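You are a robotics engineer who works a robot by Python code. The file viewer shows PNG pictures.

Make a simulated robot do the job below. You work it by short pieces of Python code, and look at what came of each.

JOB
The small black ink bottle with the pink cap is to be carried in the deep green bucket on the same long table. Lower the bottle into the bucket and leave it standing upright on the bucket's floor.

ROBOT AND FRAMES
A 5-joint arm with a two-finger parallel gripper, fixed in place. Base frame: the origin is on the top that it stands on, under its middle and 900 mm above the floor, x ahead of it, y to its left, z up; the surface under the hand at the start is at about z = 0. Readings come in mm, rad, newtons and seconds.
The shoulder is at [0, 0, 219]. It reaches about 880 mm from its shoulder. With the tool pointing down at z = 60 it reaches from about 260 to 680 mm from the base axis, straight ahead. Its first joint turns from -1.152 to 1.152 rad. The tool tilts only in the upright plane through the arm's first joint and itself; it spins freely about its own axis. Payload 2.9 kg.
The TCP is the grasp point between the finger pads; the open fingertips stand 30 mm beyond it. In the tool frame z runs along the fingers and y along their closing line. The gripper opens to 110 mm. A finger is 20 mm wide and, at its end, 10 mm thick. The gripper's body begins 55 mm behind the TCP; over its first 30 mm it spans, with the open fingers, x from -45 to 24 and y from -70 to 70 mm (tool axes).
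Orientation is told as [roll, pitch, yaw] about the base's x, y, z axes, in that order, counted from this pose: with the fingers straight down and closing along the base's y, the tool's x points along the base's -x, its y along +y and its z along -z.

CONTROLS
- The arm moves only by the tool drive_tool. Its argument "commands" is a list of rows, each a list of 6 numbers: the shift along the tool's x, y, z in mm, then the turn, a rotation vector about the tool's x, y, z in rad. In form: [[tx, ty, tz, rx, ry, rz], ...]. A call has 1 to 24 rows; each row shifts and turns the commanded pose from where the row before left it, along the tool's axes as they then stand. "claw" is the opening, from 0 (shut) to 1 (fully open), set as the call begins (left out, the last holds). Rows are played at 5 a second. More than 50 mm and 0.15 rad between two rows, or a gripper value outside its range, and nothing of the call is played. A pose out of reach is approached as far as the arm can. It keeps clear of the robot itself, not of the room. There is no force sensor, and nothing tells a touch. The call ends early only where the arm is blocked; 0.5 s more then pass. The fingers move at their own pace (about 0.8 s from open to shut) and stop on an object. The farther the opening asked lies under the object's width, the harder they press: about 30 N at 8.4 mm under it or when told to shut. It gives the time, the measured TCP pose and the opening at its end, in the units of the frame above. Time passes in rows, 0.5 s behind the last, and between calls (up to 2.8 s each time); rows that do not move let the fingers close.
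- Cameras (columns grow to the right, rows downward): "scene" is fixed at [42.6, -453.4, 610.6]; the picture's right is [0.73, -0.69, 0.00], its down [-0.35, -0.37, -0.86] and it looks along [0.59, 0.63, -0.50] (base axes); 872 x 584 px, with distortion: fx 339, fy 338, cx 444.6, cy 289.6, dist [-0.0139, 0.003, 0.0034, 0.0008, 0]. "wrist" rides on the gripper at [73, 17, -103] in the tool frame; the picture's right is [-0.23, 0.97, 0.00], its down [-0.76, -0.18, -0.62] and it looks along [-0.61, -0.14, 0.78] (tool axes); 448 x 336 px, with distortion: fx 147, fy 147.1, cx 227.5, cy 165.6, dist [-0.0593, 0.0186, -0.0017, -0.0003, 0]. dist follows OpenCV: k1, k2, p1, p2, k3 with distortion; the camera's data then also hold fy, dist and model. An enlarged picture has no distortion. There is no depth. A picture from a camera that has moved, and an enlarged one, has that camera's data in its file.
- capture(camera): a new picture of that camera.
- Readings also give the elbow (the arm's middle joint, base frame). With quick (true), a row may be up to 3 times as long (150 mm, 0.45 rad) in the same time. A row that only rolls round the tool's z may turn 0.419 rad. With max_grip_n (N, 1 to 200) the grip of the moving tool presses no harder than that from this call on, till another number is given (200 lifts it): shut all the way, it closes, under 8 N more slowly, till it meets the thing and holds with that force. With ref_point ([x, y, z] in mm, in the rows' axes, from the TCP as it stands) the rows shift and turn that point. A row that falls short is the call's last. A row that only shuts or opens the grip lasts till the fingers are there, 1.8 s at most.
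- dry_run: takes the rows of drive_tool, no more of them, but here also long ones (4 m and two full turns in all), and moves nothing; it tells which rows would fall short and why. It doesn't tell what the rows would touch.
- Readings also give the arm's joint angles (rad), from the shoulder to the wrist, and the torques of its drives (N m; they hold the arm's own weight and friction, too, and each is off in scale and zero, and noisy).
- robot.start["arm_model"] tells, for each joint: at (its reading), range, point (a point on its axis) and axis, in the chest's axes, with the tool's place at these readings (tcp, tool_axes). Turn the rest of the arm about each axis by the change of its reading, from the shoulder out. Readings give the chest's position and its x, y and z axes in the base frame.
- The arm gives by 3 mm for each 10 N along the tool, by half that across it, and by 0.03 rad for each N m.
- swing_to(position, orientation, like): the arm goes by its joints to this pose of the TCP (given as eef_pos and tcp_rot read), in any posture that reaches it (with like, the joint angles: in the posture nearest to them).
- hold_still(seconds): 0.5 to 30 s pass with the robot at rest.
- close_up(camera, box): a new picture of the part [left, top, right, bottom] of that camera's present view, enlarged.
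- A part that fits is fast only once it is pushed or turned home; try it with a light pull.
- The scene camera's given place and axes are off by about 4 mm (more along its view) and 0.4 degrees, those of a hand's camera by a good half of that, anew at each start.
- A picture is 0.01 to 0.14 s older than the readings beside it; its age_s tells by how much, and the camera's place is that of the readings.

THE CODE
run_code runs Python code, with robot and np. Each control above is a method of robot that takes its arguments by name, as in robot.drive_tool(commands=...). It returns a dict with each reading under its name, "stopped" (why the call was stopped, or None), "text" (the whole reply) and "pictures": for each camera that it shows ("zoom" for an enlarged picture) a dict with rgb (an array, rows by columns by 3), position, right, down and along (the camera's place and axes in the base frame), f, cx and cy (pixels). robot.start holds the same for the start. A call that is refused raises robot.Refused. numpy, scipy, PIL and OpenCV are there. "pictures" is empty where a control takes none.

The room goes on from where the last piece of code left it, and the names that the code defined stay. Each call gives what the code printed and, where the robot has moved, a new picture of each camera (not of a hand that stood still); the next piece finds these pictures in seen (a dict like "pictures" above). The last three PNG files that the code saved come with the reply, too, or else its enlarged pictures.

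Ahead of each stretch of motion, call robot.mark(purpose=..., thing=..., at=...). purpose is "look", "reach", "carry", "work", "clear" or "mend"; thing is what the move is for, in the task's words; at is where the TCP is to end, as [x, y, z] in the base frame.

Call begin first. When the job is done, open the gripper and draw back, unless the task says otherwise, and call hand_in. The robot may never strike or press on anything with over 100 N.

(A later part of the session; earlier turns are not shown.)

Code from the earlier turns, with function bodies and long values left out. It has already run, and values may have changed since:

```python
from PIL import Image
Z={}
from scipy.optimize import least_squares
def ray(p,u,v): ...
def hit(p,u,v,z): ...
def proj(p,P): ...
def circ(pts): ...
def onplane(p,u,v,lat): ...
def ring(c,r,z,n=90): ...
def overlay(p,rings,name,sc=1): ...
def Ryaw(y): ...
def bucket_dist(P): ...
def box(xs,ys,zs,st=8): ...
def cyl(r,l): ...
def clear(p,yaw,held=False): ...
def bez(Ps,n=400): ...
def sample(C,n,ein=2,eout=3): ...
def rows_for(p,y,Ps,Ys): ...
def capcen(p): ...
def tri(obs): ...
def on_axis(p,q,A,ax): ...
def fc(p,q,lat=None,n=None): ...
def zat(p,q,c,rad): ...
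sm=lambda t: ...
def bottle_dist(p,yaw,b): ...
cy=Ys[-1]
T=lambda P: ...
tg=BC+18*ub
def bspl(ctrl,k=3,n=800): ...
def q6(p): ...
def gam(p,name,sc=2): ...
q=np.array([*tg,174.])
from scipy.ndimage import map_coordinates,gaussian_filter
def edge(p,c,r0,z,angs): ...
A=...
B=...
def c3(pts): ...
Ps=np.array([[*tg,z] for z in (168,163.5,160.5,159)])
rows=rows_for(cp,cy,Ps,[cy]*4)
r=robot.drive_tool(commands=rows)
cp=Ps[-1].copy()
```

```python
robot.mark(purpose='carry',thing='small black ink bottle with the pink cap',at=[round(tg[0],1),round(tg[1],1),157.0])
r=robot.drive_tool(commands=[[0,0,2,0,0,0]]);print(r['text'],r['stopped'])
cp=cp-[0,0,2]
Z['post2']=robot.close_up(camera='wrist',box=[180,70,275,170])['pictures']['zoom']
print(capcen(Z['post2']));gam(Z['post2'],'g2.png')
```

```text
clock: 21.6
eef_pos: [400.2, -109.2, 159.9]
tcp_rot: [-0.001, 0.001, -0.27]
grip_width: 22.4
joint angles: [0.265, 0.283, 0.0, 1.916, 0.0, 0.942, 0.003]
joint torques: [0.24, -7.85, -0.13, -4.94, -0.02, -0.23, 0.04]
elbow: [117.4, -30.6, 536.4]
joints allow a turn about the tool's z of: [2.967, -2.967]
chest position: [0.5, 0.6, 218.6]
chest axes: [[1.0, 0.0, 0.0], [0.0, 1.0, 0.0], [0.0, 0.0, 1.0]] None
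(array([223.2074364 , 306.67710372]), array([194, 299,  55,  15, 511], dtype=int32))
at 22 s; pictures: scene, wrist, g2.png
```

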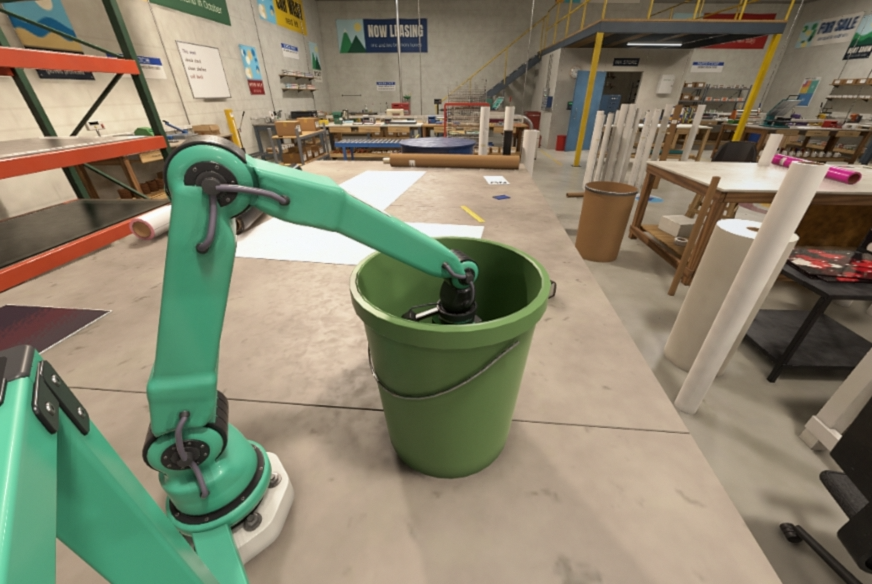

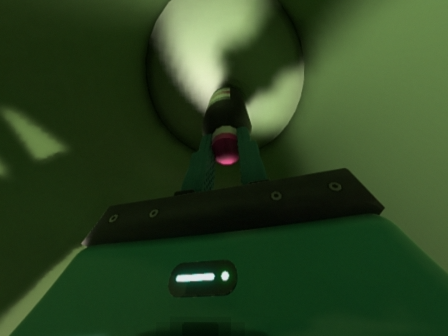

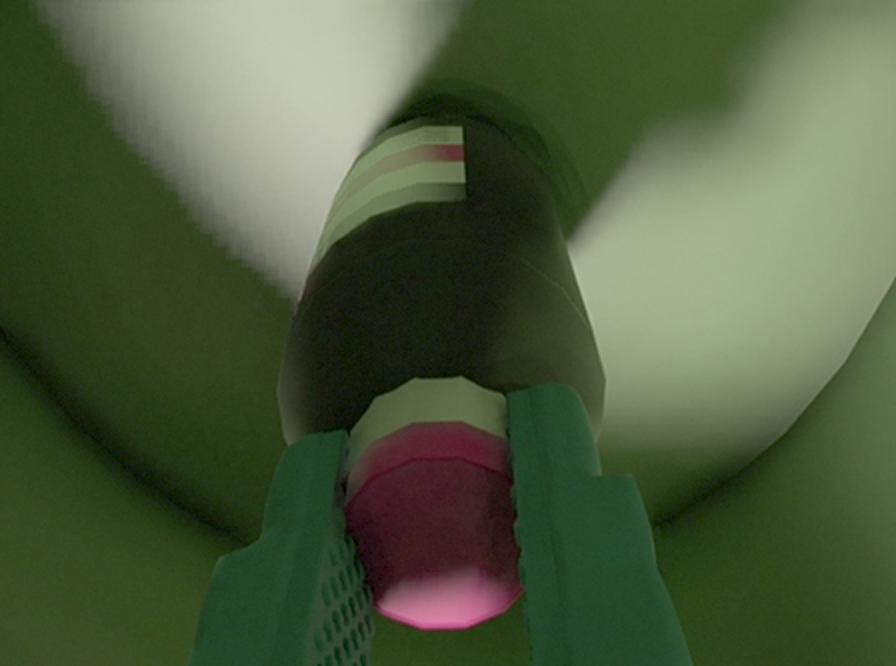

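```python
q=np.array([*tg,470.])
robot.mark(purpose='clear',thing='small black ink bottle with the pink cap',at=q.round(1).tolist())
r=robot.drive_tool(commands=[[0,0,-2.5,0,0,0]],claw=0.65);print(r['eef_pos'],r['grip_width'])
cp=cp+[0,0,2.5]
if r['grip_width']>50:
    Ps,f=sample(np.linspace(cp,q,50),10,2,2);rows=rows_for(cp,cy,Ps,[cy]*10)
    r=robot.drive_tool(commands=rows);print(r['text'],r['stopped']);cp=Ps[-1].copy()
Z['fin']=robot.close_up(camera='wrist',box=[170,20,285,125])['pictures']['zoom']
gam(Z['fin'],'g1.png')
overlay(Z['fin'],[ring(tg,28,12),ring(tg,28,110),ring(tg,14.2,154)],'ov.png',2)
Z['bkf']=robot.close_up(camera='scene',box=[320,215,590,495])['pictures']['zoom']
Image.fromarray((Z['bk']['rgb']//2+Z['bkf']['rgb']//2)).save('blend.png')
```

```text
[401.0, -107.6, 159.5] 71.0
clock: 24.9
eef_pos: [398.6, -108.7, 470.1]
tcp_rot: [0.002, -0.002, -0.267]
grip_width: 71.0
joint angles: [0.265, 0.197, 0.0, 1.086, 0.0, 1.857, 0.002]
joint torques: [0.62, -8.21, -0.16, -7.82, -0.03, 0.05, 0.02]
elbow: [90.1, -25.7, 545.3]
joints allow a turn about the tool's z of: [2.967, -2.967]
chest position: [0.5, 0.6, 218.6]
chest axes: [[1.0, 0.0, 0.0], [0.0, 1.0, 0.0], [0.0, 0.0, 1.0]] None
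at 25 s; pictures: scene, wrist, g1.png, ov.png, blend.png
```

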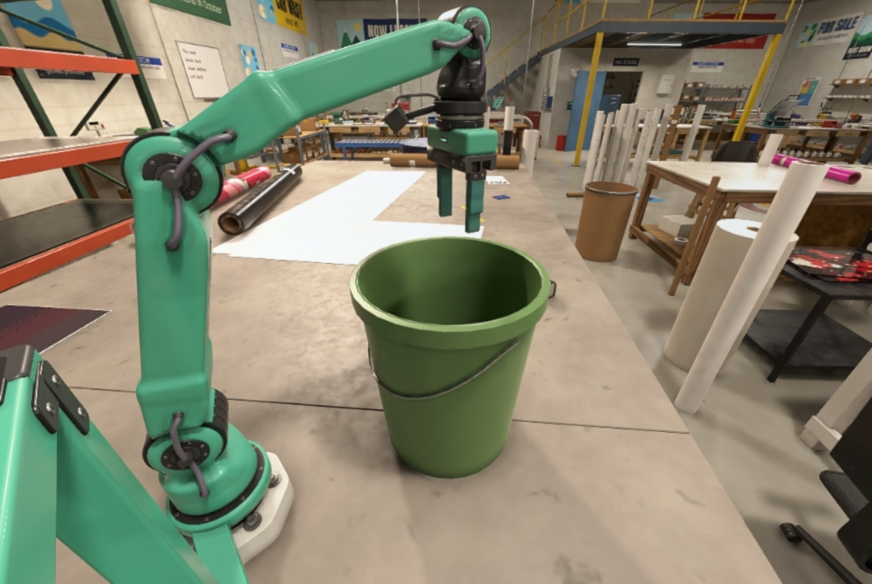

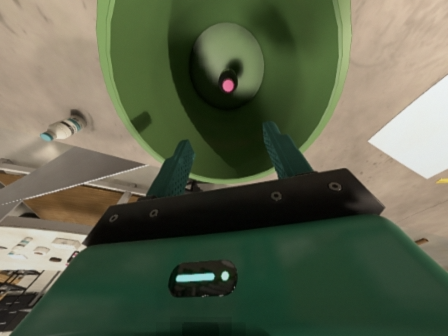

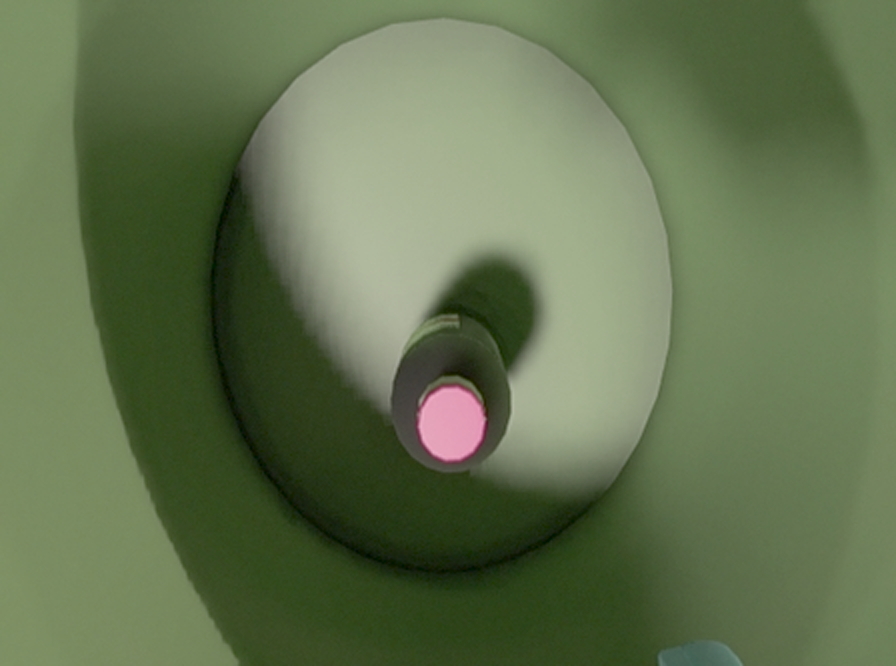

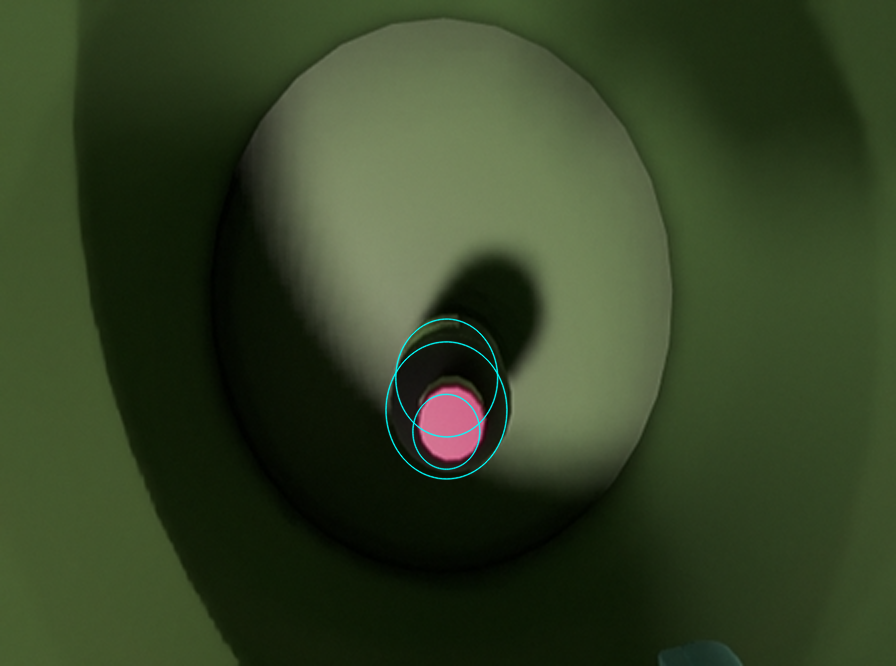

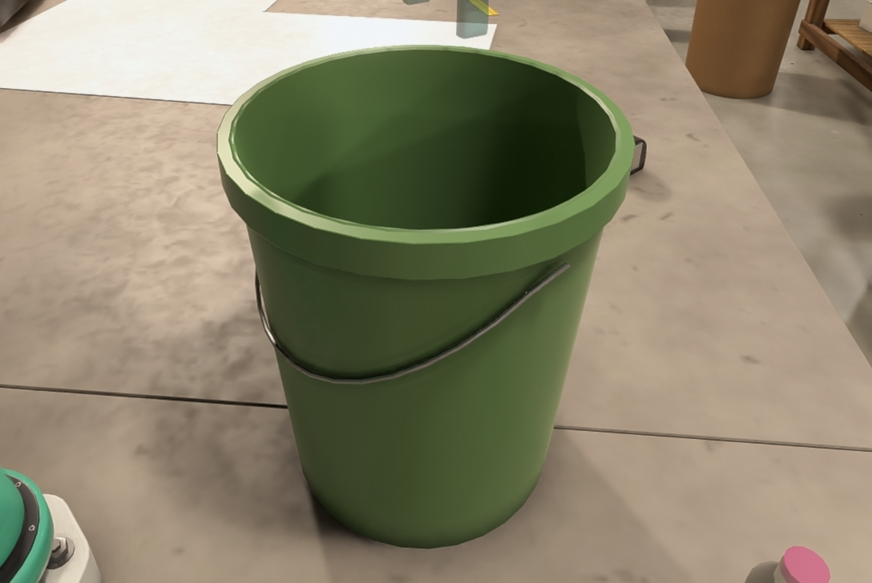

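Request:
hand_in()

```text
Handed in.
```

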